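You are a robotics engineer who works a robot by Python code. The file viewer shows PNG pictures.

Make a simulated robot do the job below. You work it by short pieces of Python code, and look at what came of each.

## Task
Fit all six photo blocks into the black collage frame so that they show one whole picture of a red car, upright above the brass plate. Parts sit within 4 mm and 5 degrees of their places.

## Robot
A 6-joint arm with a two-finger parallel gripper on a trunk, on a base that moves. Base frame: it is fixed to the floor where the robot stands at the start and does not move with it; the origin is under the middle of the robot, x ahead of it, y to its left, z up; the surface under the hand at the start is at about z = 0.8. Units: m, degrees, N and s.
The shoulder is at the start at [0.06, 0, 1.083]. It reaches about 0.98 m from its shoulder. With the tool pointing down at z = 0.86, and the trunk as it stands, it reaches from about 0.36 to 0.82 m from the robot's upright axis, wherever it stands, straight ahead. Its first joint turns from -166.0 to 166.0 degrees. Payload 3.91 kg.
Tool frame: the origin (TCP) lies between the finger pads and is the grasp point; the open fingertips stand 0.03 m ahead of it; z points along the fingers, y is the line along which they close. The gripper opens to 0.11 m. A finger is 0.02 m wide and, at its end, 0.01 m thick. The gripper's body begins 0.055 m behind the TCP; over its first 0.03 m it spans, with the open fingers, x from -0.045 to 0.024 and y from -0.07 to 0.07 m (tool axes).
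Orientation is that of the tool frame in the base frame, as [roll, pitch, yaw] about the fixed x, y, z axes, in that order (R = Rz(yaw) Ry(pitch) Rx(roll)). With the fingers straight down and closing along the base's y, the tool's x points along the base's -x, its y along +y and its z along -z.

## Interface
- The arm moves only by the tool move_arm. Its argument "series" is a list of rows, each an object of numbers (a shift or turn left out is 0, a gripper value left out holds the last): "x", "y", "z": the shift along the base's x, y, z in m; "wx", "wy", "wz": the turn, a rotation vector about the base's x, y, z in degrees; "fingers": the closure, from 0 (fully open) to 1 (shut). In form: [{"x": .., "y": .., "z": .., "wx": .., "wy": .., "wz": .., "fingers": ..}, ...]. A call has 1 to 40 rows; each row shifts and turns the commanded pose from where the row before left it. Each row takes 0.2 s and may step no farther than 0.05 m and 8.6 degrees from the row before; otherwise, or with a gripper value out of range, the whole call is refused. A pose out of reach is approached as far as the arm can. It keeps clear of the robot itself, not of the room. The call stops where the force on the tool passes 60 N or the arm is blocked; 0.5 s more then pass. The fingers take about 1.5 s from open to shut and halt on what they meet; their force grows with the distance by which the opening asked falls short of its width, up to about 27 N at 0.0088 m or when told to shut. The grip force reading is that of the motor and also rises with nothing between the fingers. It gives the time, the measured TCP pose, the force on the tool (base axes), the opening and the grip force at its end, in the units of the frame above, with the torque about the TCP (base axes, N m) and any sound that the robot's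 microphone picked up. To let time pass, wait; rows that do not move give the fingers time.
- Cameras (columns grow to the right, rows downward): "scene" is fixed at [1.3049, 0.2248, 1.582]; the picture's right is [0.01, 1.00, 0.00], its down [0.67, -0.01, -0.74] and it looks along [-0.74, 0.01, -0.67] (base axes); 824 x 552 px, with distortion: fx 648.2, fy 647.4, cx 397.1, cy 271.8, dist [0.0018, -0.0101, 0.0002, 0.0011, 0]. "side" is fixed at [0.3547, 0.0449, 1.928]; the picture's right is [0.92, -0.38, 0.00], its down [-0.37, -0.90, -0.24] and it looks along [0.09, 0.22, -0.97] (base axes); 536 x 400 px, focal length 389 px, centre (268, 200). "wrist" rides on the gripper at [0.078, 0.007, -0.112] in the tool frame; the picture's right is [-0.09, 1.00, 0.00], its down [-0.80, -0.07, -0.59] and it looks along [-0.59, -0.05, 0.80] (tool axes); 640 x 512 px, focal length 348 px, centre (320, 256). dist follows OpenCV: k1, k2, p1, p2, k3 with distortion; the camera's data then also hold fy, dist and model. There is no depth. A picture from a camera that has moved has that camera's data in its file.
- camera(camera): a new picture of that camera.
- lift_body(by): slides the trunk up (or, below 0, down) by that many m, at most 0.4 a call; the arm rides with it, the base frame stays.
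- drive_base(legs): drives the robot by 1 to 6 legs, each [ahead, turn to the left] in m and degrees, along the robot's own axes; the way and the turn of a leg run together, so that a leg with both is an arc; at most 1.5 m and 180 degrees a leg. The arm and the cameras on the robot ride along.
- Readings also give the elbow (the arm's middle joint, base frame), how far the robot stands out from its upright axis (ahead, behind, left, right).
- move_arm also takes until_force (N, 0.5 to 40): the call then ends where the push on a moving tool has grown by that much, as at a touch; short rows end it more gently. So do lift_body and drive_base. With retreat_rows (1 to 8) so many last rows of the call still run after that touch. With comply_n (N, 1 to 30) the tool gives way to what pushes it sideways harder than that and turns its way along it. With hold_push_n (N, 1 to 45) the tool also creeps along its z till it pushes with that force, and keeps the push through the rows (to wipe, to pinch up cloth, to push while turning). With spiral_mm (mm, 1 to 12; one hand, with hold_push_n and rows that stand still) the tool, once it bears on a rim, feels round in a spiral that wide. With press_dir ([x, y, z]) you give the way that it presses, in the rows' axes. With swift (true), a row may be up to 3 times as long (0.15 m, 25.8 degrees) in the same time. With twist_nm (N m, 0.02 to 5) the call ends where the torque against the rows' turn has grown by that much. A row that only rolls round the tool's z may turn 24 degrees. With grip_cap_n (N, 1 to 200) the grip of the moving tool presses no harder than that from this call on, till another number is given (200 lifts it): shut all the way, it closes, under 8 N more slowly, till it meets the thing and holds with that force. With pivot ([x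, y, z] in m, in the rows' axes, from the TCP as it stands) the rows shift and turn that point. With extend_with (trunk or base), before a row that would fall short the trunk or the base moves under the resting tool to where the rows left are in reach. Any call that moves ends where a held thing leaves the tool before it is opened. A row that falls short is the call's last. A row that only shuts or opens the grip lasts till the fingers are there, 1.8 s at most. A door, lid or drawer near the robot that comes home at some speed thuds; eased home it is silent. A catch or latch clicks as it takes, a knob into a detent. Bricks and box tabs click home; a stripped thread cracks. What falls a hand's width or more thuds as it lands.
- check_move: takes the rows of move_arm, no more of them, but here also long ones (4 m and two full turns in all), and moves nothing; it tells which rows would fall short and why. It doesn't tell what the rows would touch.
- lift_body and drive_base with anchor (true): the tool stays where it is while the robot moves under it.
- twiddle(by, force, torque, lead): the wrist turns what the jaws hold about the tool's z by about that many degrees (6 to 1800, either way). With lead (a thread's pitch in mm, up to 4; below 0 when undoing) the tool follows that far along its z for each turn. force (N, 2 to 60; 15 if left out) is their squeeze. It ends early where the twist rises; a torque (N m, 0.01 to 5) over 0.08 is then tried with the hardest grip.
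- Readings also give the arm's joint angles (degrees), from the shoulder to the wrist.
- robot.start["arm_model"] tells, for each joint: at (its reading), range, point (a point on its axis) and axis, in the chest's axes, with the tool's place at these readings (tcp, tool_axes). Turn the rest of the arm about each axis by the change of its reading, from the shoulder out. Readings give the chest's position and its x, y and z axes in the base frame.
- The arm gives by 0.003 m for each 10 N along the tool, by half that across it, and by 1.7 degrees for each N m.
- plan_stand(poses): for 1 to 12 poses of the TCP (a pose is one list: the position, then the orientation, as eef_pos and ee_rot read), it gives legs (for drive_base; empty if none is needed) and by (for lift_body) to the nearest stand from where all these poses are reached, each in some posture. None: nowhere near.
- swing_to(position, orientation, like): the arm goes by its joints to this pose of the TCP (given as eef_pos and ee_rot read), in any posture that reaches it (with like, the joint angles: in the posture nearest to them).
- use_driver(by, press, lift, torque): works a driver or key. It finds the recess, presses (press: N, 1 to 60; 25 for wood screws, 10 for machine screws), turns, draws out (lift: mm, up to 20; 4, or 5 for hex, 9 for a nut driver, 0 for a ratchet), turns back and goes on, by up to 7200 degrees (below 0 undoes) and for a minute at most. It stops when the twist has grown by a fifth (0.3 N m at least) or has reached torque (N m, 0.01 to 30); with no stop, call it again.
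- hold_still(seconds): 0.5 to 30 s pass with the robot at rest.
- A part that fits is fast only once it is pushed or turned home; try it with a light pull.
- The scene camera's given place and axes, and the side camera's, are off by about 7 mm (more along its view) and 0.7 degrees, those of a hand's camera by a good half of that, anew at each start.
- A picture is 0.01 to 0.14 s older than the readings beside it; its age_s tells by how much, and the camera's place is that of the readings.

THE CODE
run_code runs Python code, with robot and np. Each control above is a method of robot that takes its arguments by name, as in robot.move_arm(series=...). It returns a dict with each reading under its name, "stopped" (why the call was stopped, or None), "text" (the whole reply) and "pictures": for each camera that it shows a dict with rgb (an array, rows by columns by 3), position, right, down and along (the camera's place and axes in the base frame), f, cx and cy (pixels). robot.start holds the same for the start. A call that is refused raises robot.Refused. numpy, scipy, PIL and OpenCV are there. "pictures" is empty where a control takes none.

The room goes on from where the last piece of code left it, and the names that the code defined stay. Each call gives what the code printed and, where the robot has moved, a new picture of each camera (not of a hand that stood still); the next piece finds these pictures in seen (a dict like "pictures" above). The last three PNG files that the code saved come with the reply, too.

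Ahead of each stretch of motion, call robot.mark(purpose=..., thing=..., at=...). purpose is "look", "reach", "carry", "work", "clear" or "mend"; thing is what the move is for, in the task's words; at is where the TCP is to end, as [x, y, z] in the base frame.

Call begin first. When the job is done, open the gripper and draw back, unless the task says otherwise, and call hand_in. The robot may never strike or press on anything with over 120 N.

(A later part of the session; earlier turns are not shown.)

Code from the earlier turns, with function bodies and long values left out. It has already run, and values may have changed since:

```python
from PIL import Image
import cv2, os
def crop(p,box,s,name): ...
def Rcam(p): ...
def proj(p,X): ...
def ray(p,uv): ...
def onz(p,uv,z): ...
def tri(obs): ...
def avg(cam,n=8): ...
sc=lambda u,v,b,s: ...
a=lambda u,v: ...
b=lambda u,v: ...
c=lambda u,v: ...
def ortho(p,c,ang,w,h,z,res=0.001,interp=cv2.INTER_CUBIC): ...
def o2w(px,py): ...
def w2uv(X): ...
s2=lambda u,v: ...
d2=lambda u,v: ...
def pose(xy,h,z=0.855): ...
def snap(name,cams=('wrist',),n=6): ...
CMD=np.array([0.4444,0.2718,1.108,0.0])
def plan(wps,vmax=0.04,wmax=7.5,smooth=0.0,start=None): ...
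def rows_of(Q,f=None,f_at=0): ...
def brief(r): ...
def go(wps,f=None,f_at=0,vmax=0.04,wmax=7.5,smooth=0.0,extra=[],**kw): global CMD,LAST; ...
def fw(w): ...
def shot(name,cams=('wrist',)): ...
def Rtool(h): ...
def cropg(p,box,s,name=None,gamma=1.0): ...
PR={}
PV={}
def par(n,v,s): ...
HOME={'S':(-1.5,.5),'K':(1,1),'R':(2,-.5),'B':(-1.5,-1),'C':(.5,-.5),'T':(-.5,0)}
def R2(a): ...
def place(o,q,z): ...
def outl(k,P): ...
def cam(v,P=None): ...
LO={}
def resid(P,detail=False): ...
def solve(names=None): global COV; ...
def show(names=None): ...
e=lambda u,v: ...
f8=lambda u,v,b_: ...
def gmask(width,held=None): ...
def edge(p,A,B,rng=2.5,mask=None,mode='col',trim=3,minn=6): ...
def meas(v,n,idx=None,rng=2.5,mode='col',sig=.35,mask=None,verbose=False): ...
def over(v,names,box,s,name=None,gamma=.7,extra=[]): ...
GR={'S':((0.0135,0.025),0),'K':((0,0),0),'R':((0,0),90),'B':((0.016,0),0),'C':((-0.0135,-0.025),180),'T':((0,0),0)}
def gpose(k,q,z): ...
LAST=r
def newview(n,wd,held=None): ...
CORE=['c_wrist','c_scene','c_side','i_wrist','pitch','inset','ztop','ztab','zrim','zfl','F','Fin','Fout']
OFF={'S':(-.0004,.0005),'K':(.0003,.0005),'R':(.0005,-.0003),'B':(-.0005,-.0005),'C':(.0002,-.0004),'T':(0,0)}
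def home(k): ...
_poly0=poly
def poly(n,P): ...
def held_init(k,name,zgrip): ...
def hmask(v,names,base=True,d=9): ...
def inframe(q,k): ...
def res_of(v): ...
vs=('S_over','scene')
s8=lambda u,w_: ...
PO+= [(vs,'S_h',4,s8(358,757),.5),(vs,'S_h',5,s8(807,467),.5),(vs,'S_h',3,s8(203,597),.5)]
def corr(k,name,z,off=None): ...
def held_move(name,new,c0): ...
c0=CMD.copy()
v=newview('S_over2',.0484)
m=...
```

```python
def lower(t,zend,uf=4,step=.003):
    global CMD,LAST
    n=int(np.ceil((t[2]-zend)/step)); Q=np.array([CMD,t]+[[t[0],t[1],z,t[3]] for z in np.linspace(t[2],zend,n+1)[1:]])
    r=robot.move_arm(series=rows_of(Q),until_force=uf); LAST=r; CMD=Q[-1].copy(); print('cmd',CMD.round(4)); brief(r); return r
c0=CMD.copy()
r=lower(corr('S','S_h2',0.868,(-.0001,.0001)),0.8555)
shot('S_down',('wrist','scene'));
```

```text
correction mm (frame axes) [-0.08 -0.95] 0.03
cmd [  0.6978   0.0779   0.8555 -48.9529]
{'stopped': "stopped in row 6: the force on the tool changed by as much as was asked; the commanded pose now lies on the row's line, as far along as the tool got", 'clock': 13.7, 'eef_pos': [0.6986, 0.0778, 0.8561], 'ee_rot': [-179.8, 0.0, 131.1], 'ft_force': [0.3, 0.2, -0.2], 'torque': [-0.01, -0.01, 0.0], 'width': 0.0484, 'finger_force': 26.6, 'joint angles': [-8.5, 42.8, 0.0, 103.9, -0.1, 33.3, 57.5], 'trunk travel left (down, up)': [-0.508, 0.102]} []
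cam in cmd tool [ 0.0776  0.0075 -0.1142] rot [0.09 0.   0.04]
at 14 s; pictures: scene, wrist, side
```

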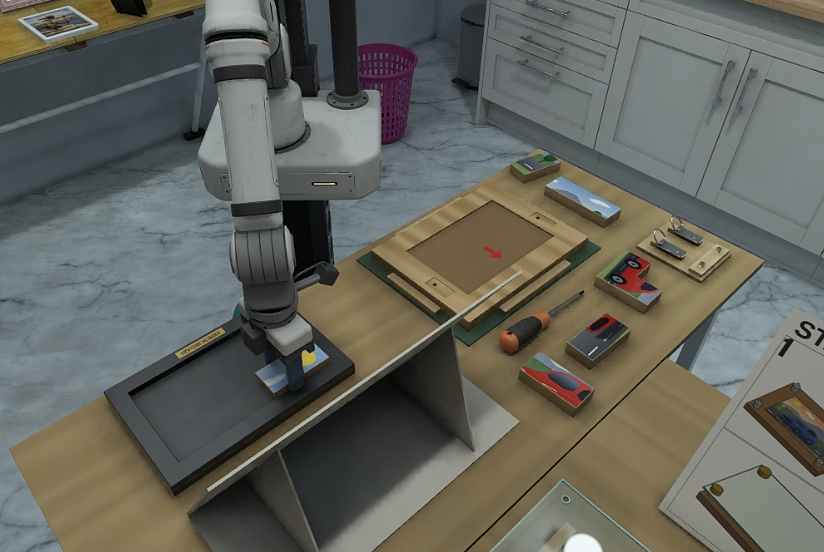

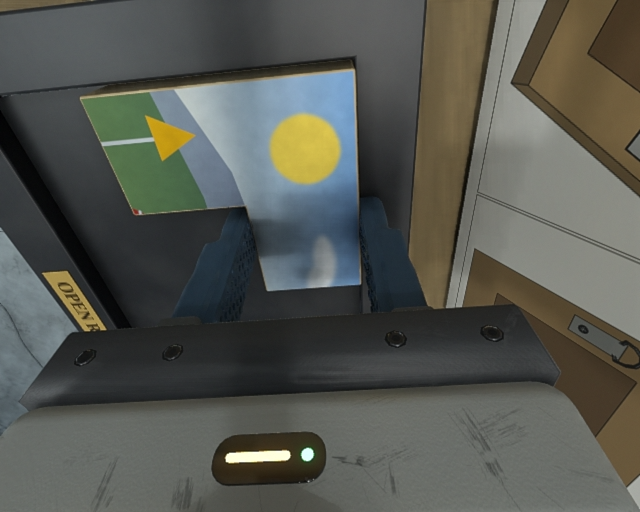

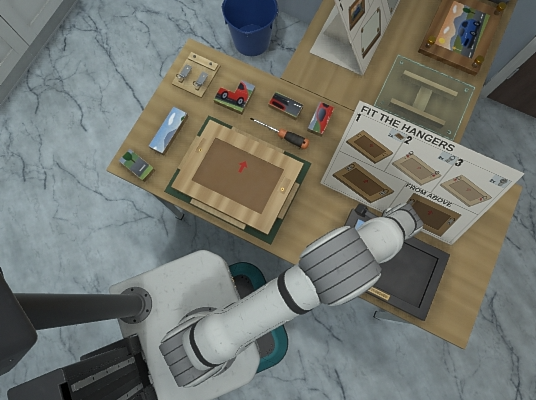

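```python
CMD[2]=0.8568
v=newview('S_down',.0484); par('S_p',home('S'),[.005,.005,2])
for it in range(2):
    rg=5 if it==0 else 2.5
    meas(v,'S_p',sig=.6,rng=min(rg,4)); m=hmask(v,['S_p'],d=7)
    meas(v,'Fin',[0,2],mode='up',mask=m,rng=rg); meas(v,'Ffl',[0],mode='dn',mask=m,rng=rg); meas(v,'Fout',[0,2,3],mode='up',mask=m,rng=rg)
    m[:,80:]=1; meas(v,'Fin',[3],mode='up',mask=m,rng=rg)
    solve(['S_p','v_S_down'])
show(); res_of(v); d=inframe(PV['S_p'],'S'); print(d)
assert np.abs(d).max()<1.5
solve(); show(CORE+['K'])
robot.mark(purpose='clear',thing='photo block with the sun',at=[CMD[0],CMD[1],0.90])
r=robot.move_arm(series=[{'fingers':fw(.066)}]); brief(r)
gp=gpose('K',PV['K'],0.885); c0=CMD.copy()
robot.mark(purpose='reach',thing='photo block with the sky',at=[gp[0],gp[1],0.8435])
go([[c0[0],c0[1],0.925,c0[3]],[gp[0],gp[1],0.92,gp[3]],gp],smooth=0.6,vmax=.045)
shot('K_hov',('wrist','scene','side'));
```

```text
cost 194.2 n 560
cost 194.4 n 562
S_p [  0.6701   0.0718 -48.837 ] +- [0.0002 0.0002 0.1815]
v_S_down [ 0.     -0.0001  0.0006 -0.0085 -0.0556  0.012 ] +- [0.0002 0.0002 0.0002 0.0633 0.0613 0.0624]
[('S_p', 'e0', [-1.8, -1.5]), ('S_p', 'e1', [-0.7, -0.6]), ('S_p', 'e2', [-0.1, -0.2]), ('S_p', 'e3', [-0.8, -0.8]), ('S_p', 'e4', [-1.0, -1.1]), ('S_p', 'e5', [-0.9, -0.7]), ('Fin', 'e0', [-0.0, 0.3]), ('Fin', 'e2', [-0.2, 0.2]), ('Ffl', 'e0', [0.1, 0.1]), ('Fout', 'e0', [0.0, 0.1]), ('Fout', 'e2', [0.2, 0.1]), ('Fout', 'e3', [0.1, 0.1]), ('Fin', 'e3', [-0.1, -0.1])]
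[ 1.04683389  0.14759469 -0.06989697]
cost 216.8 n 562
c_wrist [ 0.0061 -0.0048 -0.0048  0.0982  0.1149  0.2151] +- [0.0004 0.0004 0.0005 0.0676 0.0803 0.0814]
c_scene [ 0.0057  0.0015  0.002  -0.3694  0.363   0.1056] +- [0.0021 0.0015 0.0019 0.0782 0.1129 0.0732]
c_side [-0.0017  0.0052 -0.0058  0.3305  0.0514 -0.0666] +- [0.0041 0.0038 0.0021 0.1846 0.1964 0.1054]
i_wrist [ 0.0232 -0.2622 -0.6254  0.0001] +- [0.285  0.3383 0.3541 0.0005]
pitch [0.05] +- [0.0001]
inset [0.0005] +- [0.0001]
ztop [0.8219] +- [0.0005]
ztab [0.7988] +- [0.0006]
zrim [0.8235] +- [0.0005]
zfl [0.8125] +- [0.0005]
F [  0.6998  -0.0001 -48.7271] +- [0.0005 0.0005 0.1018]
Fin [0.2519 0.1521] +- [0.0008 0.0003]
Fout [0.3011 0.2016] +- [0.0008 0.0004]
K [ 0.2562  0.6206 40.0265] +- [0.0012 0.0012 0.4998]
{'stopped': None, 'clock': 14.5, 'eef_pos': [0.6989, 0.0779, 0.8558], 'ee_rot': [-179.8, 0.0, 131.1], 'ft_force': [-0.3, -0.5, -0.2], 'torque': [-0.03, 0.01, 0.02], 'width': 0.0666, 'finger_force': 0.0, 'joint angles': [-8.5, 42.9, 0.0, 103.8, -0.1, 33.3, 57.5], 'trunk travel left (down, up)': [-0.508, 0.102]} ['mean force: [0.29, 0.09, -0.63]']
cmd [ 0.2562  0.6206  0.885  40.0265] 21 rows
{'stopped': None, 'clock': 19.2, 'eef_pos': [0.2561, 0.6212, 0.8841], 'ee_rot': [179.8, 0.0, -140.1], 'ft_force': [0.1, 0.0, -0.3], 'torque': [0.02, 0.02, -0.03], 'width': 0.0666, 'finger_force': 0.1, 'joint angles': [-82.1, 49.6, 0.0, 83.1, 0.2, 47.2, 42.0], 'trunk travel left (down, up)': [-0.508, 0.102]} []
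cam in cmd tool [ 0.0793  0.0069 -0.1126] rot [-0.16 -0.    0.25]
at 19 s; pictures: scene, wrist, side
```

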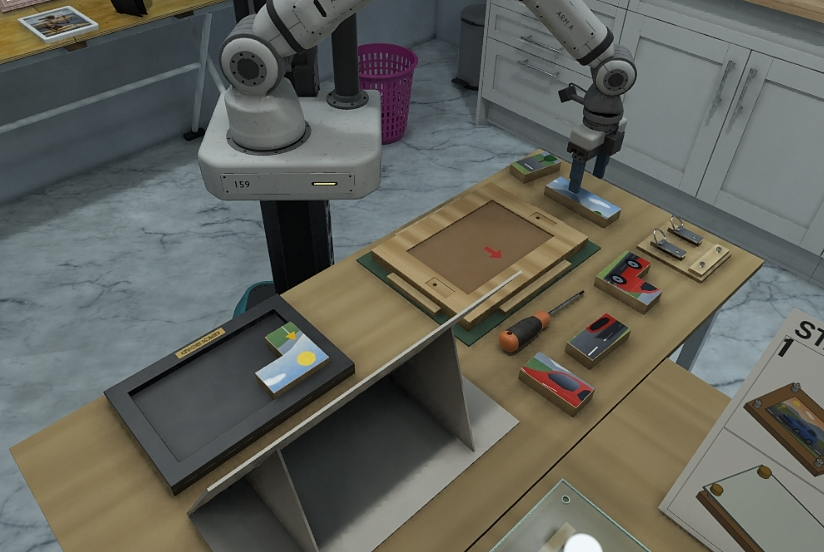

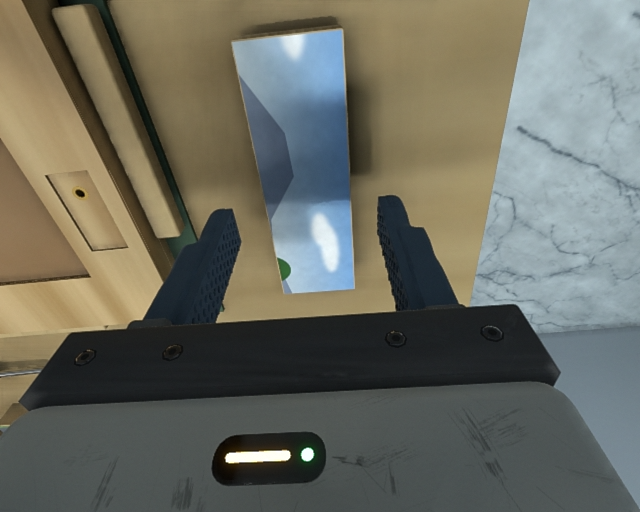

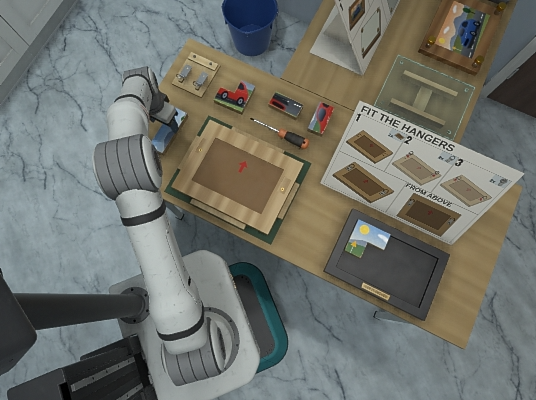

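```python
par('zpl',.8355,.005)
_poly1=poly
def poly(n,P):
    if n[1:3]=='_p' and not n.endswith('_bot'): return place(outl(n[0],P),P[n],P['zpl'][0])
    return _poly1(n,P)
CORE.append('zpl')
v=newview('K_hov',.0666); vs=('K_hov','scene')
for it in range(2):
    meas(v,'K',sig=.6,rng=6 if it==0 else 2.5); solve(['K','v_K_hov'])
meas(v,'Win',[2,3],mode='up',rng=4); meas(vs,'S_p',sig=.45); meas(('K_hov','side'),'S_p',sig=.45)
solve(); show(CORE+['K','S_p','v_K_hov']); res_of(v); res_of(('S_down','wrist')); res_of(vs); print(inframe(PV['S_p'],'S'))
over(v,['K','K_bot','Win'],(0,0,480,340),3,'a.png',.7)
over(vs,['S_p','Fin','Fout'],(230,290,370,420),8,'c.png',.6)
print(gpose('K',PV['K'],0.8435)-CMD)
```

```text
cost 183.7 n 570
cost 183.7 n 570
cost 213.4 n 598
c_wrist [ 0.0062 -0.005  -0.0047  0.0871  0.0932  0.1546] +- [0.0004 0.0004 0.0005 0.0653 0.0719 0.0583]
c_scene [ 0.0061  0.0011  0.0029 -0.3889  0.3281  0.0799] +- [0.0019 0.0014 0.0016 0.0726 0.0961 0.0557]
c_side [-0.0013  0.005  -0.0052  0.3037  0.038  -0.1145] +- [0.0039 0.0037 0.0016 0.1818 0.1844 0.0786]
i_wrist [ 0.0715 -0.2686 -0.6472  0.0001] +- [0.276  0.3337 0.3509 0.0005]
pitch [0.0499] +- [0.0001]
inset [0.0005] +- [0.0001]
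ztop [0.8217] +- [0.0005]
ztab [0.7993] +- [0.0006]
zrim [0.8234] +- [0.0005]
zfl [0.8123] +- [0.0005]
F [  0.6997  -0.0001 -48.7035] +- [0.0004 0.0005 0.0778]
Fin [0.2518 0.1522] +- [0.0007 0.0003]
Fout [0.3011 0.2018] +- [0.0007 0.0004]
zpl [0.8361] +- [0.0005]
K [ 0.2563  0.6199 40.13  ] +- [0.0006 0.0006 0.1833]
S_p [  0.6698   0.0726 -48.6779] +- [0.0004 0.0004 0.1534]
v_K_hov [ 0.      0.      0.0003  0.006   0.0049 -0.0421] +- [0.0004 0.0004 0.0004 0.0722 0.073  0.07  ]
[('K', 'e0', [-0.1, -0.2]), ('K', 'e1', [-0.3, -0.3]), ('K', 'e2', [-0.1, -0.1]), ('K', 'e3', [-0.1, -0.0]), ('Win', 'e2', [0.1, 0.0]), ('Win', 'e3', [0.1, -0.1])]
[('S_p', 'e0', [-0.2, -0.3]), ('S_p', 'e1', [-0.1, -0.1]), ('S_p', 'e2', [-0.1, -0.2]), ('S_p', 'e3', [0.2, 0.1]), ('S_p', 'e4', [-0.1, -0.2]), ('S_p', 'e5', [0.2, -0.0]), ('Fin', 'e0', [-0.1, 0.2]), ('Fin', 'e2', [-0.2, 0.1]), ('Ffl', 'e0', [0.0, 0.0]), ('Fout', 'e0', [-0.1, 0.0]), ('Fout', 'e2', [0.1, -0.1]), ('Fout', 'e3', [0.0, 0.0]), ('Fin', 'e3', [-0.1, -0.0])]
[('S_p', 'e0', [0.2, 0.1]), ('S_p', 'e1', [-0.2, -0.1]), ('S_p', 'e2', [0.2, 0.2]), ('S_p', 'e3', [0.1, 0.0]), ('S_p', 'e4', [-0.4, -0.4]), ('S_p', 'e5', [0.0, -0.3])]
[0.62000013 0.44799264 0.02566752]
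[ 0.00009314 -0.00072616 -0.0415      0.10348927]
at 19 s; pictures: a.png, c.png
```

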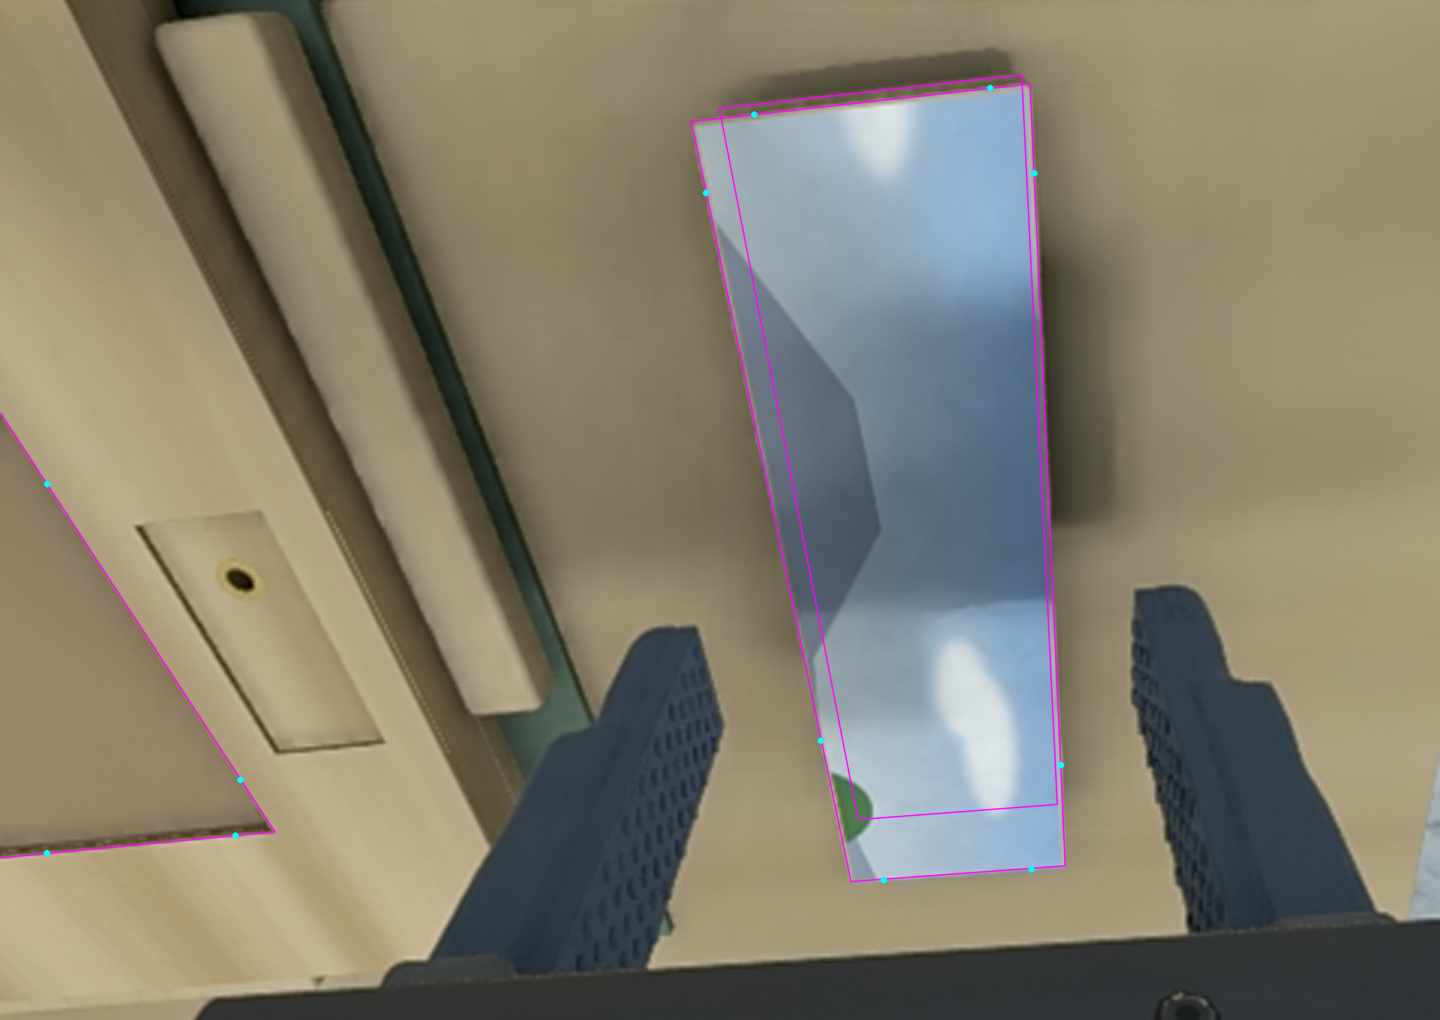

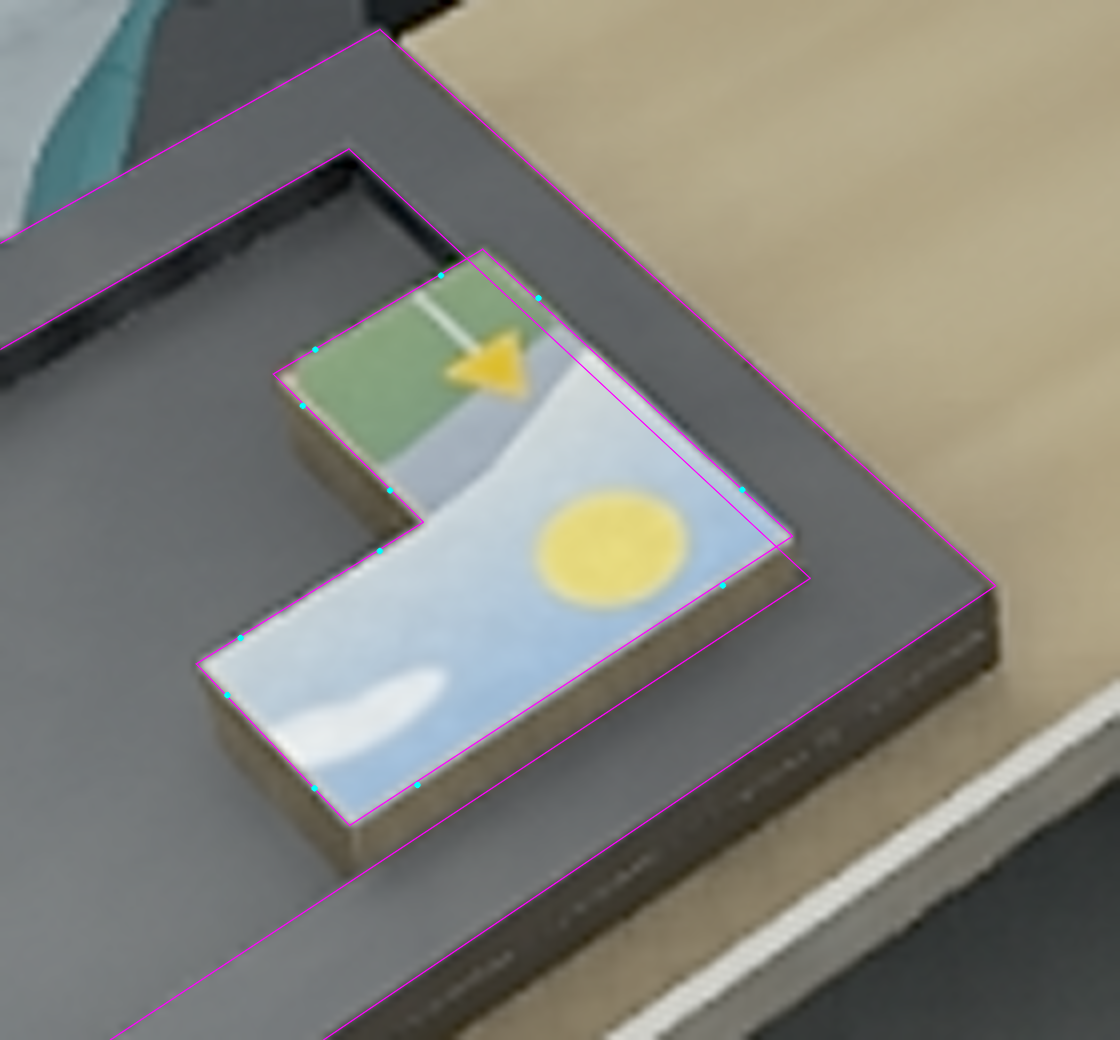

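```python
NAME={'K':'photo block with the sky','R':'photo block with the tree','B':"photo block with the car's front",'C':"photo block with the car's wheels",'T':"photo block with the car's windscreen"}
def grip(k,z=0.8435):
    global LAST
    gp=gpose(k,PV[k],z); gp[3]=CMD[3]+(gp[3]-CMD[3]+180)%360-180
    robot.mark(purpose='reach',thing=NAME[k],at=gp[:3].tolist())
    r=go([gp],vmax=0.025); assert np.linalg.norm(r['ft_force'])<3.5
    r=robot.move_arm(series=[{'fingers':1.0}]); LAST=r; brief(r); assert .046<r['width']<.051
    shot(k+'_grip')
def carry(k,h,zh=0.886,via=[],zt=0.92):
    tp=gpose(k,home(k),zh); tp[3]=h+(tp[3]-h+180)%360-180
    robot.mark(purpose='carry',thing=NAME[k],at=[tp[0],tp[1],0.857]); c0=CMD.copy()
    wp=[[c0[0],c0[1],zt,c0[3]]]+via+[[tp[0],tp[1],zt,tp[3]],tp]
    t=robot.check_move(series=rows_of(plan(wp,.04,7.5,.6)))['text']; print(t); assert 'every row is in reach' in t
    go(wp,smooth=0.6); shot(k+'_over',('wrist','scene'))
OFF['K']=(.0005,.0002)
grip('K'); carry('K',-48)
```

```text
cmd [ 0.2563  0.6199  0.8435 40.13  ] 5 rows
{'stopped': None, 'clock': 20.5, 'eef_pos': [0.2567, 0.6195, 0.8431], 'ee_rot': [179.8, 0.0, -140.1], 'ft_force': [0.3, 0.2, 1.7], 'torque': [-0.01, -0.01, -0.01], 'width': 0.0666, 'finger_force': 0.1, 'joint angles': [-82.0, 53.5, 0.0, 83.1, 0.2, 43.3, 41.9], 'trunk travel left (down, up)': [-0.508, 0.102]} []
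{'stopped': None, 'clock': 21.6, 'eef_pos': [0.2566, 0.6194, 0.8433], 'ee_rot': [179.9, -0.1, -140.1], 'ft_force': [0.0, -0.4, 1.2], 'torque': [-0.01, 0.03, 0.0], 'width': 0.0485, 'finger_force': 26.8, 'joint angles': [-82.0, 53.5, 0.0, 83.1, 0.2, 43.3, 42.0], 'trunk travel left (down, up)': [-0.508, 0.102]} ['mean force: [0.03, -0.2, 0.44]']
cam in cmd tool [ 0.0781  0.006  -0.1116] rot [-0.09 -0.08  0.34]
every row is in reach
cmd [  0.7708  -0.0049   0.886  -48.7035] 26 rows
{'stopped': None, 'clock': 27.2, 'eef_pos': [0.7709, -0.0064, 0.8858], 'ee_rot': [179.8, -0.1, 131.3], 'ft_force': [-1.0, 0.2, -2.0], 'torque': [-0.01, -0.01, -0.03], 'width': 0.0485, 'finger_force': 26.6, 'joint angles': [0.6, 46.5, 0.0, 89.5, 0.1, 43.9, 47.9], 'trunk travel left (down, up)': [-0.508, 0.102]} []
cam in cmd tool [ 0.0769  0.0051 -0.1122] rot [-0.04 -0.   -0.05]
at 27 s; pictures: scene, wrist, side
```

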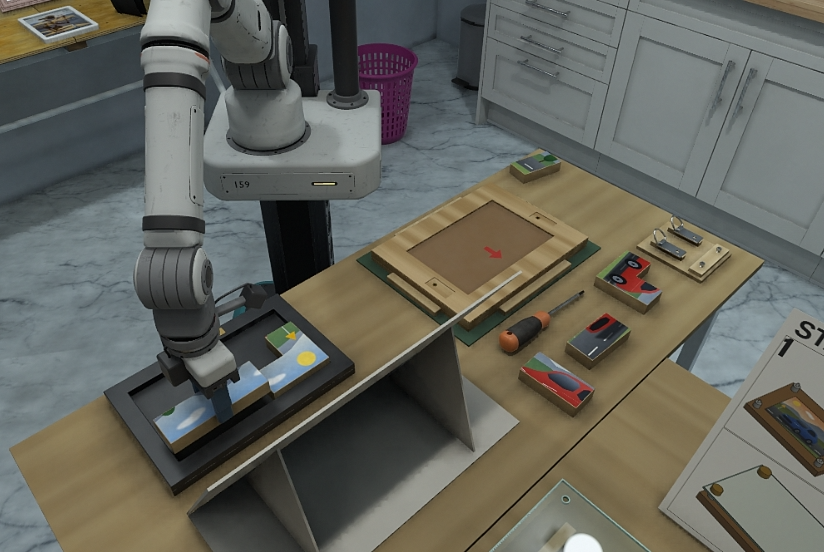

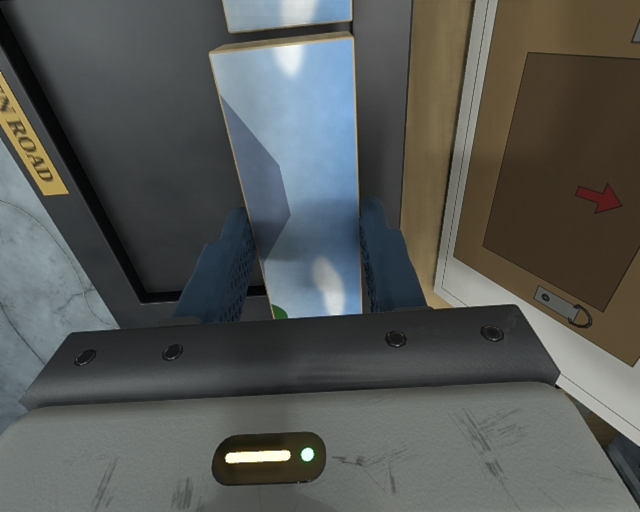

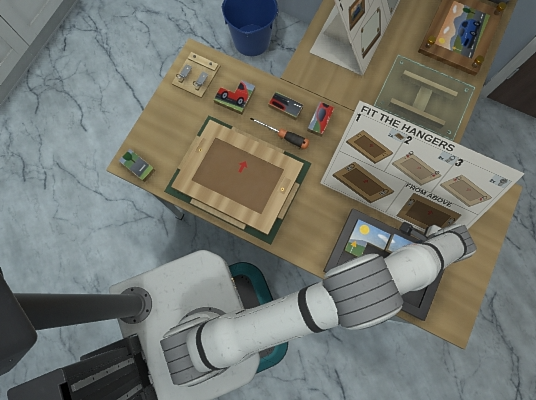

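```python
v=newview('K_over',.0485); vs=('K_over','scene'); held_init('K','K_h',0.8435)
for rg in (7,3,2.5):
    meas(v,'K_h',[0,2,3],sig=.6,rng=rg); m=hmask(v,['K_h'],d=7)
    meas(v,'S_p',[2,3,4],sig=.6,rng=min(rg,5)); m=hmask(v,['K_h','S_p'],d=9)
    meas(v,'Fin',[0,1],mode='up',mask=m,rng=rg); meas(v,'Ffl',[0,1],mode='dn',mask=m,rng=rg); meas(v,'Fout',[0,2],mode='up',mask=m,rng=rg)
    solve(['K_h','v_K_over'])
ms=np.zeros((552,824),np.uint8); cv2.fillPoly(ms,[np.array([(150,330),(225,330),(240,385),(237,422),(215,428),(200,400),(160,390)])],1)
meas(vs,'K_h',sig=.45,mask=ms)
solve(); show(CORE+['K_h','S_p','v_K_over']); res_of(v); res_of(vs); print(inframe(PV['K_h'],'K'),inframe(PV['S_p'],'S'))
over(v,['K_h','K_h_bot','S_p','Fin','Ffl','Fout'],(0,0,480,340),3,'a.png',.55)
over(vs,['K_h','K_h_bot','S_p','Fin','Fout'],(130,320,340,480),6,'c.png',.6)
```

```text
cost 180.4 n 622
cost 180.4 n 622
cost 180.4 n 622
cost 224.4 n 630
c_wrist [ 0.0063 -0.0049 -0.0048  0.0959  0.0851  0.1577] +- [0.0004 0.0004 0.0004 0.0631 0.0699 0.0561]
c_scene [ 0.0063  0.0011  0.0032 -0.3824  0.3218  0.091 ] +- [0.0018 0.0014 0.0015 0.0706 0.0927 0.0539]
c_side [-0.0019  0.0043 -0.0055  0.2723  0.0665 -0.1095] +- [0.0038 0.0037 0.0015 0.1784 0.1783 0.0767]
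i_wrist [ 0.0514 -0.2999 -0.6333  0.0002] +- [0.2751 0.3306 0.3483 0.0005]
pitch [0.05] +- [0.0001]
inset [0.0005] +- [0.0001]
ztop [0.8217] +- [0.0005]
ztab [0.7995] +- [0.0005]
zrim [0.8236] +- [0.0005]
zfl [0.8125] +- [0.0005]
F [  0.6998  -0.0002 -48.6992] +- [0.0004 0.0004 0.0728]
Fin [0.2522 0.1522] +- [0.0005 0.0003]
Fout [0.3014 0.2017] +- [0.0005 0.0004]
zpl [0.8361] +- [0.0005]
K_h [  0.7702  -0.0062 -48.4148   0.8642  -0.008   -0.002 ] +- [0.0005 0.0004 0.1892 0.0005 0.1969 0.1868]
S_p [  0.6698   0.0726 -48.6948] +- [0.0004 0.0003 0.1279]
v_K_over [0.0001 0.0001 0.0002 0.0118 0.0035 0.0252] +- [0.0003 0.0003 0.0003 0.0652 0.0642 0.0627]
[('K_h', 'e0', [-0.3, -0.3]), ('K_h', 'e2', [-0.4, -0.2]), ('K_h', 'e3', [-0.4, -0.2]), ('S_p', 'e2', [0.3, 0.2]), ('S_p', 'e3', [-0.1, -0.3]), ('S_p', 'e4', [0.3, 0.1]), ('Fin', 'e0', [-0.1, 0.2]), ('Fin', 'e1', [0.1, 0.0]), ('Ffl', 'e0', [0.1, 0.0]), ('Ffl', 'e1', [-0.1, -0.2]), ('Fout', 'e0', [-0.1, 0.0]), ('Fout', 'e2', [0.1, 0.1])]
[('K_h', 'e0', [-0.1, 0.1]), ('K_h', 'e1', [-0.5, -0.5]), ('K_h', 'e2', [0.1, 0.1]), ('K_h', 'e3', [0.8, 0.5])]
[ 0.98424382 -1.12500869  0.28436193] [0.54230052 0.40789325 0.00442694]
at 27 s; pictures: a.png, c.png
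```

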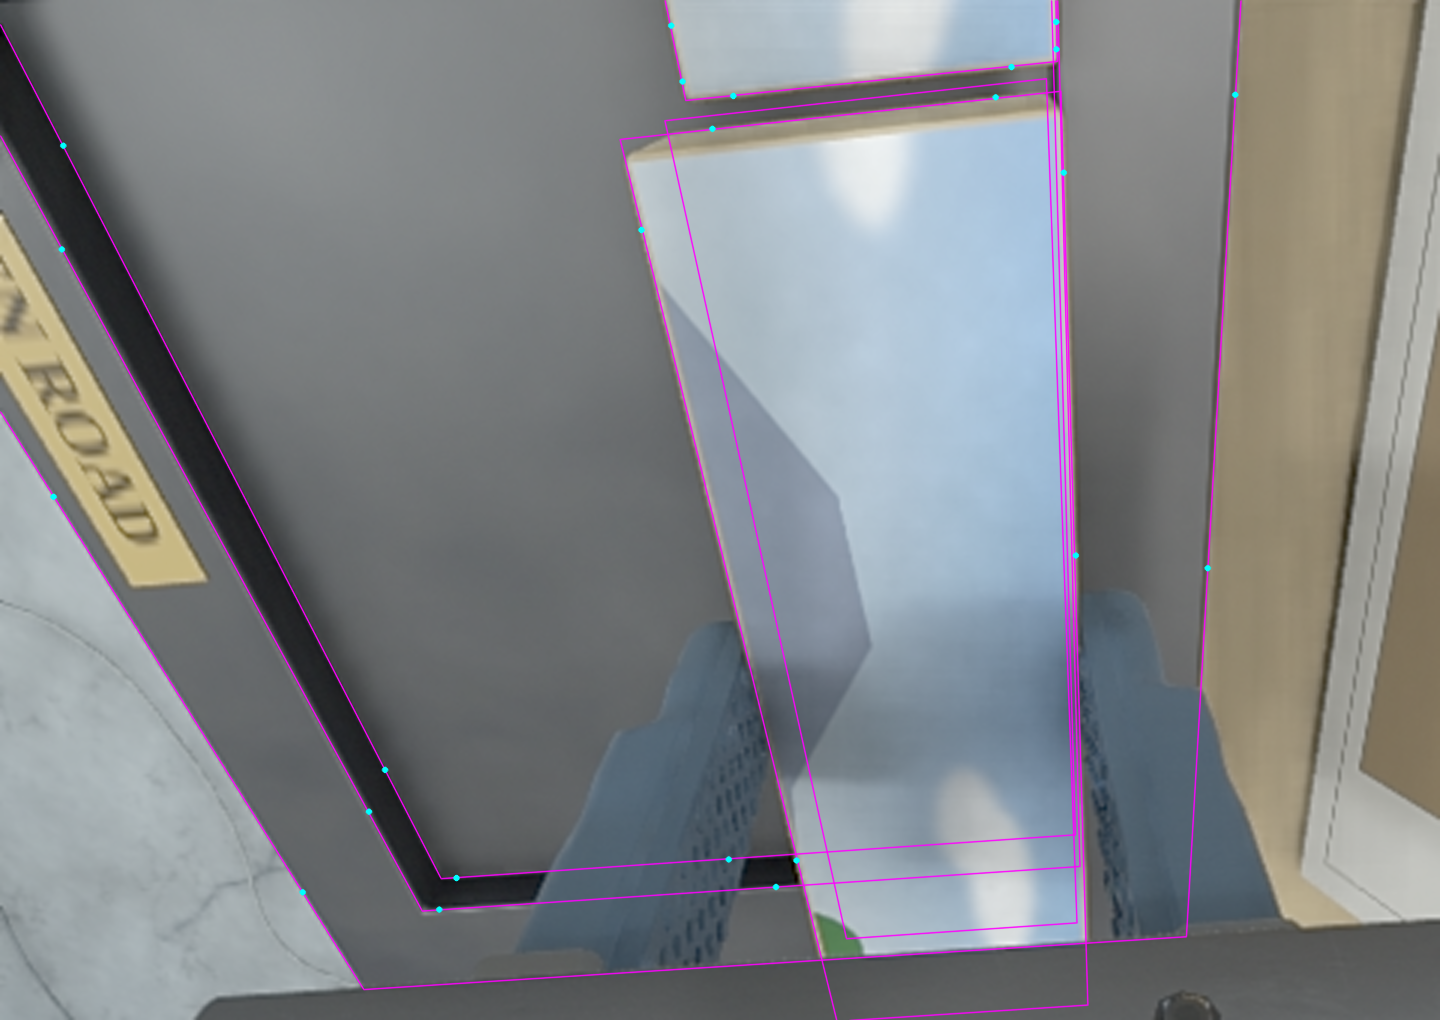

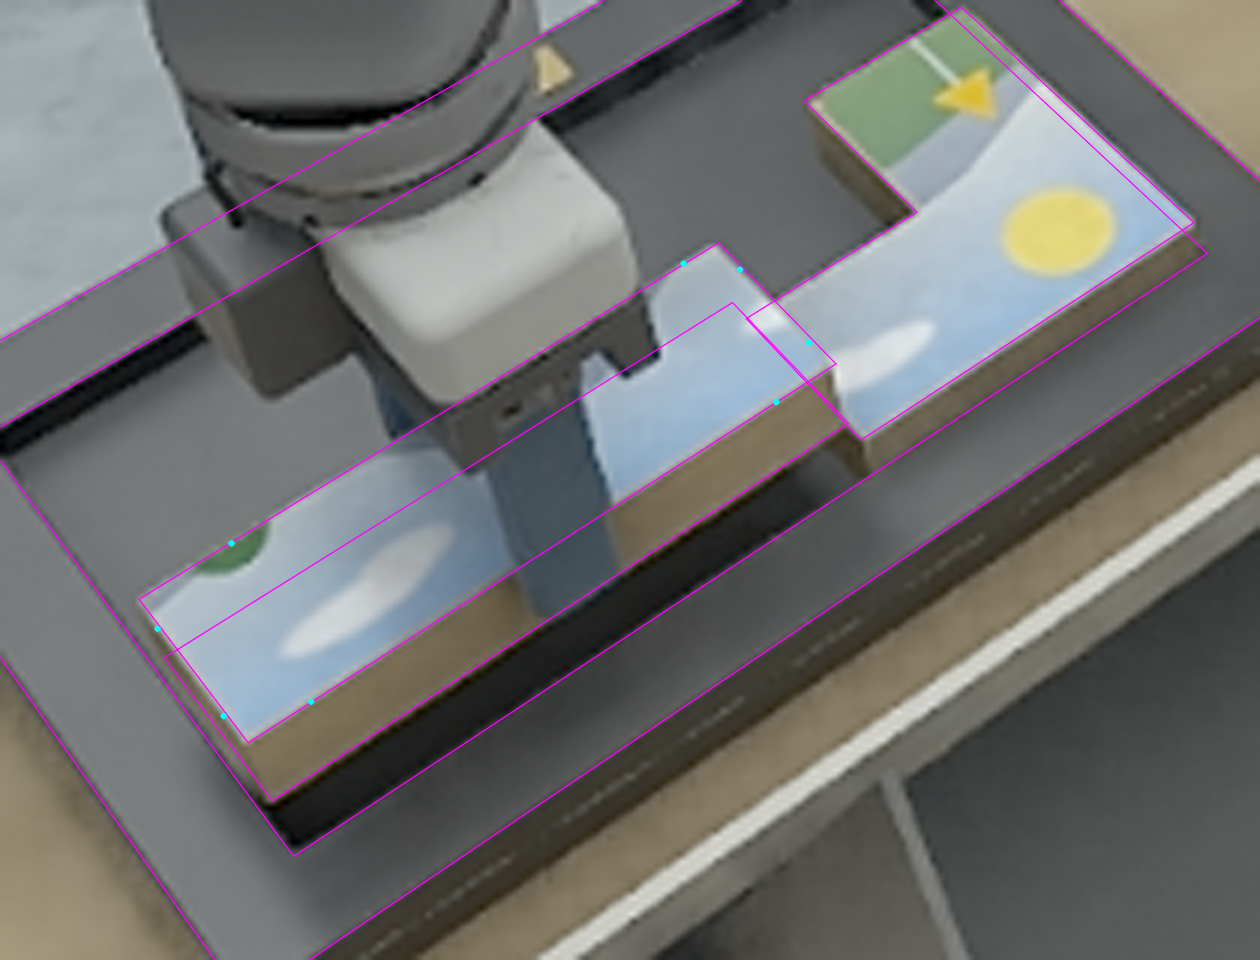

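```python
LO[(v,'K_h_bot',3)]=LO.pop((v,'K_h',3)); solve(['K_h','v_K_over'])
meas(v,'K_h',[3],sig=.6,rng=2,mode='dn'); meas(vs,'K_h',sig=.45,mask=ms)
solve(); show(['F','Fin','K_h','v_K_over']); res_of(v); res_of(vs); print(inframe(PV['K_h'],'K'),inframe(PV['S_p'],'S'))
Image.fromarray(np.vstack([over(v,['K_h','K_h_bot','S_p'],(190,0,390,70),7,None,.6),cropg(cam(v),(190,0,390,70),7,None,.6)])).save('a.png')
```

```text
cost 183.7 n 630
cost 217.0 n 632
F [  0.6998  -0.0002 -48.7056] +- [0.0004 0.0004 0.0728]
Fin [0.2521 0.1522] +- [0.0005 0.0003]
K_h [  0.771   -0.007  -48.412    0.8644  -0.0075   0.0602] +- [0.0005 0.0004 0.1743 0.0005 0.1968 0.1724]
v_K_over [ 0.0001 -0.0001  0.0001 -0.0016  0.0065  0.0181] +- [0.0003 0.0003 0.0003 0.0648 0.0642 0.0626]
[('K_h', 'e0', [-0.1, -0.2]), ('K_h', 'e2', [-0.3, 0.0]), ('S_p', 'e2', [0.3, 0.2]), ('S_p', 'e3', [0.1, -0.0]), ('S_p', 'e4', [0.3, 0.1]), ('Fin', 'e0', [-0.1, 0.2]), ('Fin', 'e1', [0.1, 0.1]), ('Ffl', 'e0', [0.1, 0.0]), ('Ffl', 'e1', [-0.1, -0.2]), ('Fout', 'e0', [-0.1, -0.0]), ('Fout', 'e2', [-0.0, 0.0]), ('K_h_bot', 'e3', [-0.3, -0.1]), ('K_h', 'e3', [0.3, 0.2])]
[('K_h', 'e0', [-0.0, 0.2]), ('K_h', 'e1', [0.1, 0.1]), ('K_h', 'e2', [0.0, -0.1]), ('K_h', 'e3', [0.1, -0.1])]
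[ 2.13950562 -1.03162077  0.29358525] [0.47419579 0.45867668 0.03716824]
at 27 s; pictures: a.png
```

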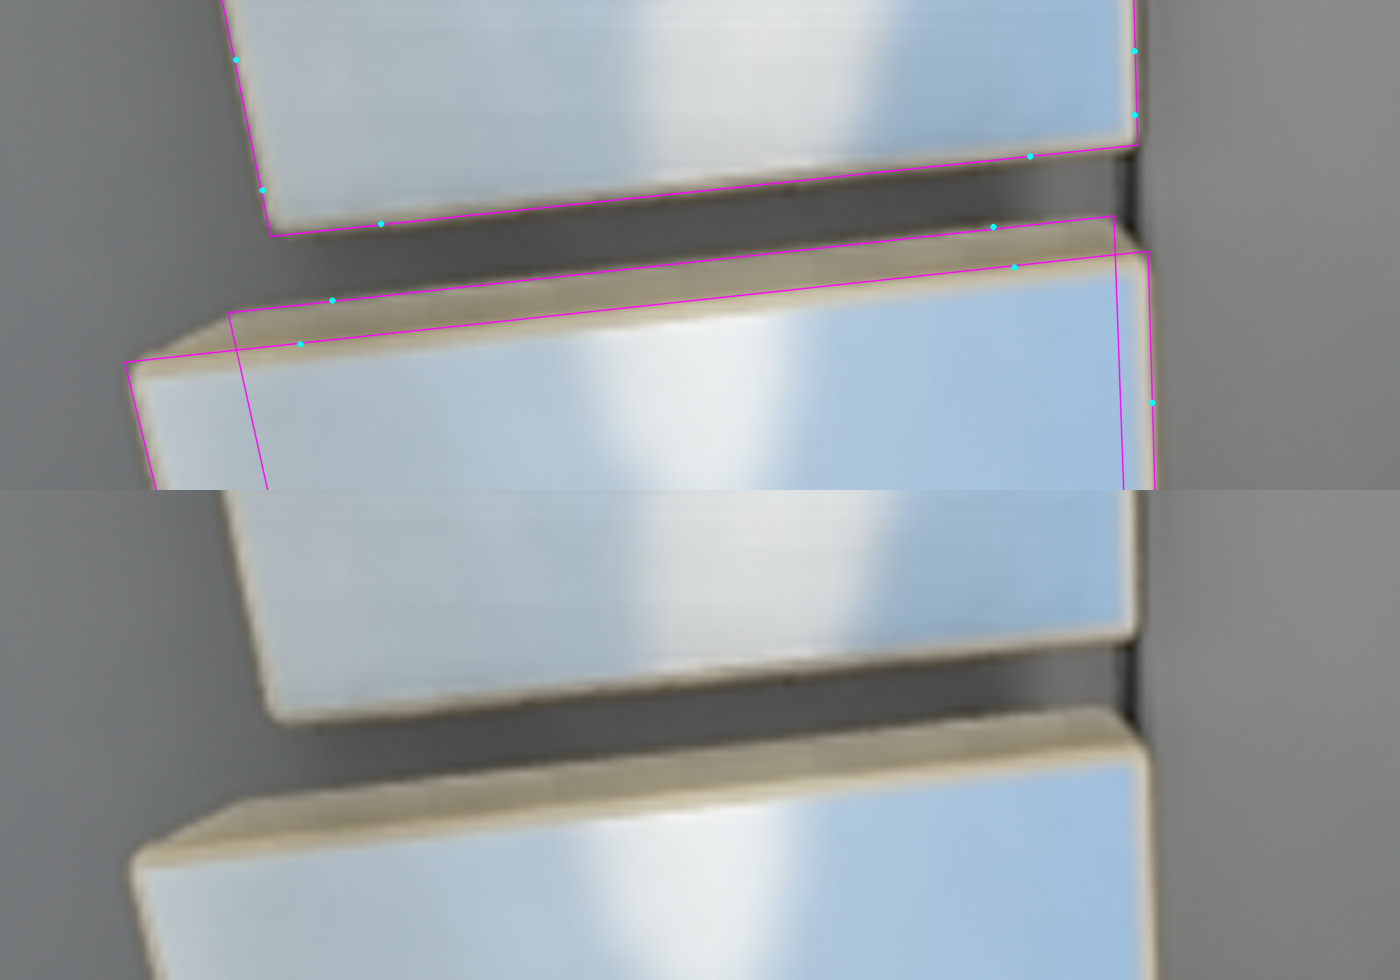

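```python
def held_follow(name,new,v0,v1):
    p0=cam(v0);p1=cam(v1); q=PV[name].copy(); M=Rcam(p1).T@Rcam(p0)
    X=p1['position']+M@(np.array([q[0],q[1],q[3]])-p0['position']); q[:2]=X[:2]; q[3]=X[2]; q[2]+=np.degrees(np.arctan2(M[1,0],M[0,0]))
    par(new,q,[.01,.01,3,.0007,.15,.15])
go([corr('K','K_h',0.8705,(.0007,.0002))],vmax=.012)
shot('K_over2',('wrist','scene')); v0=v; v=newview('K_over2',.0485); vs=('K_over2','scene'); held_follow('K_h','K_h2',v0,v)
meas(v,'K_h2',[0,2],sig=.6,rng=2); meas(v,'K_h2',[3],sig=.6,rng=1.5,mode='dn'); LO[(v,'K_h2_bot',3)]=LO[(v0,'K_h_bot',3)]
for rg in (5,2.5):
    m=hmask(v,['K_h2','S_p'],d=9)
    meas(v,'Fin',[0,1],mode='up',mask=m,rng=rg); meas(v,'Ffl',[0,1],mode='dn',mask=m,rng=rg); meas(v,'Fout',[0,2],mode='up',mask=m,rng=rg)
    meas(v,'S_p',[2,3,4],sig=.6,rng=min(rg,3),mode='dn')
    solve(['K_h2','v_K_over2'])
meas(vs,'K_h2',[0,1,2],sig=.45,mask=np.roll(ms,(7,2),(0,1))); solve(['K_h2','v_K_over2'])
show(); res_of(v); res_of(vs); print(inframe(PV['K_h2'],'K'))
Image.fromarray(np.vstack([over(v,['K_h2','K_h2_bot','S_p'],(190,0,390,70),7,None,.6),cropg(cam(v),(190,0,390,70),7,None,.6)])).save('a.png')
```

```text
correction mm (frame axes) [-1.43  1.24] -0.29
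cmd [  0.7708  -0.003    0.8705 -48.9971] 4 rows
{'stopped': None, 'clock': 28.3, 'eef_pos': [0.771, -0.0047, 0.8701], 'ee_rot': [179.9, -0.1, 130.9], 'ft_force': [0.3, 0.4, -0.9], 'torque': [-0.02, 0.0, 0.04], 'width': 0.0485, 'finger_force': 26.9, 'joint angles': [0.4, 48.0, 0.0, 89.5, 0.1, 42.4, 48.6], 'trunk travel left (down, up)': [-0.508, 0.102]} []
cam in cmd tool [ 0.0771  0.0059 -0.1108] rot [-0.13  0.03  0.24]
cost 193.4 n 656
cost 193.4 n 656
cost 193.8 n 662
K_h2 [  0.771   -0.0047 -48.996    0.8485  -0.0149   0.107 ] +- [0.0002 0.0002 0.1617 0.0004 0.1487 0.1373]
v_K_over2 [ 0.      0.0007 -0.001  -0.0172 -0.0459 -0.0397] +- [0.0002 0.0002 0.0002 0.0572 0.0547 0.0607]
[('K_h2', 'e0', [-0.2, -0.3]), ('K_h2', 'e2', [-0.5, -0.2]), ('K_h2', 'e3', [0.1, 0.2]), ('K_h2_bot', 'e3', [-0.3, -0.1]), ('Fin', 'e0', [0.1, 0.2]), ('Ffl', 'e0', [0.2, -0.0]), ('Ffl', 'e1', [0.0, -0.2]), ('Fout', 'e0', [-0.0, -0.0]), ('Fout', 'e2', [0.2, 0.2]), ('S_p', 'e2', [0.3, 0.3]), ('S_p', 'e3', [0.5, -0.3]), ('S_p', 'e4', [0.4, 0.1])]
[('K_h2', 'e0', [-0.2, 0.0]), ('K_h2', 'e1', [0.2, 0.1]), ('K_h2', 'e2', [0.1, 0.1])]
[ 0.39096094  0.46129766 -0.29044179]
at 28 s; pictures: scene, wrist, side, a.png
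```

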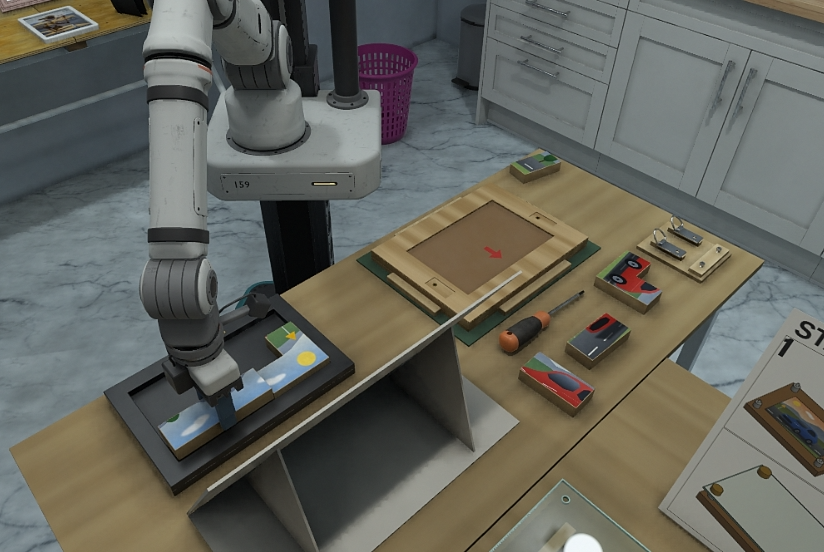

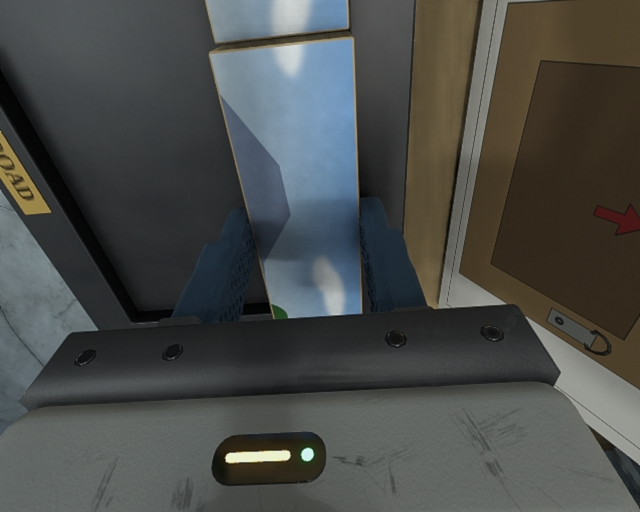

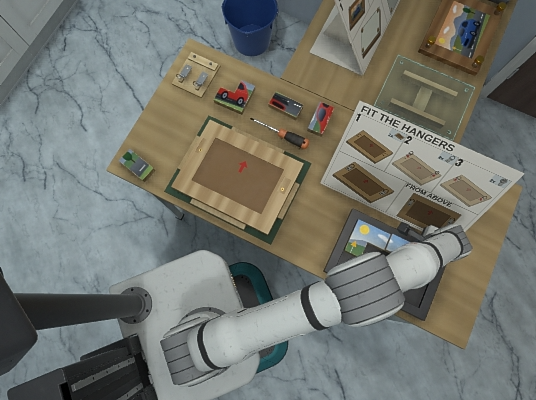

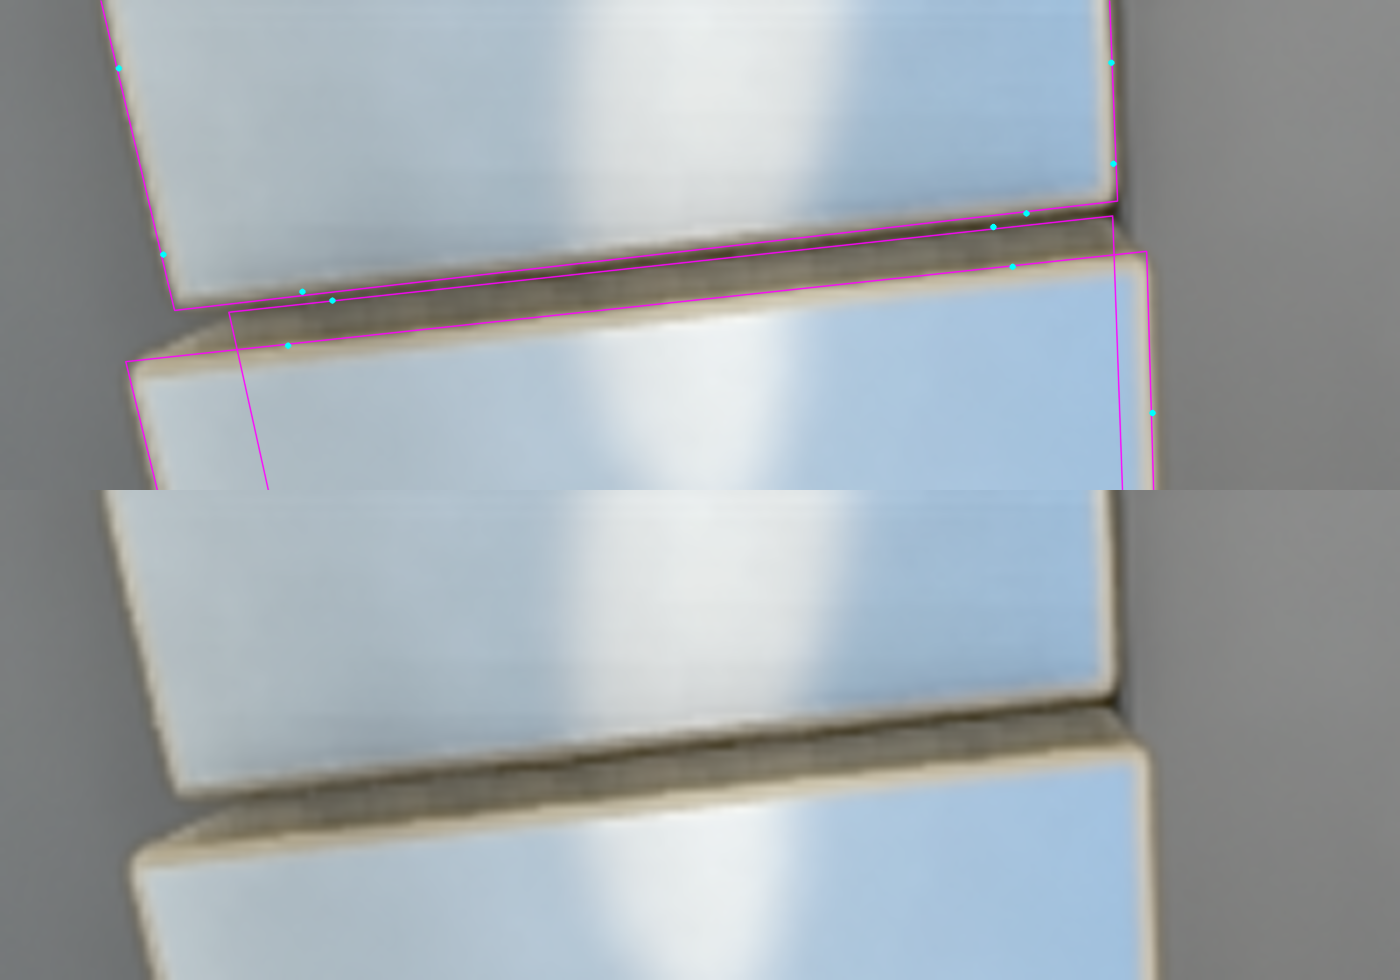

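```python
t=corr('K','K_h2',0.869,(.0004,.0002)); t[3]=CMD[3]+.6*(t[3]-CMD[3])
r=lower(t,0.8555); shot('K_down',('wrist','scene'));
```

```text
correction mm (frame axes) [ 0.   -0.27] 0.29
cmd [  0.7706  -0.0032   0.8555 -48.8228]
{'stopped': "stopped in row 6: the force on the tool changed by as much as was asked; the commanded pose now lies on the row's line, as far along as the tool got", 'clock': 30.3, 'eef_pos': [0.7699, -0.0027, 0.8566], 'ee_rot': [179.9, -0.1, 131.2], 'ft_force': [-0.4, 0.4, 0.8], 'torque': [-0.01, -0.06, 0.04], 'width': 0.0485, 'finger_force': 26.9, 'joint angles': [0.4, 49.3, 0.0, 89.3, 0.1, 41.3, 48.5], 'trunk travel left (down, up)': [-0.508, 0.102]} []
cam in cmd tool [ 0.0775  0.0072 -0.1139] rot [0.04 0.04 0.2 ]
at 30 s; pictures: scene, wrist, side
```

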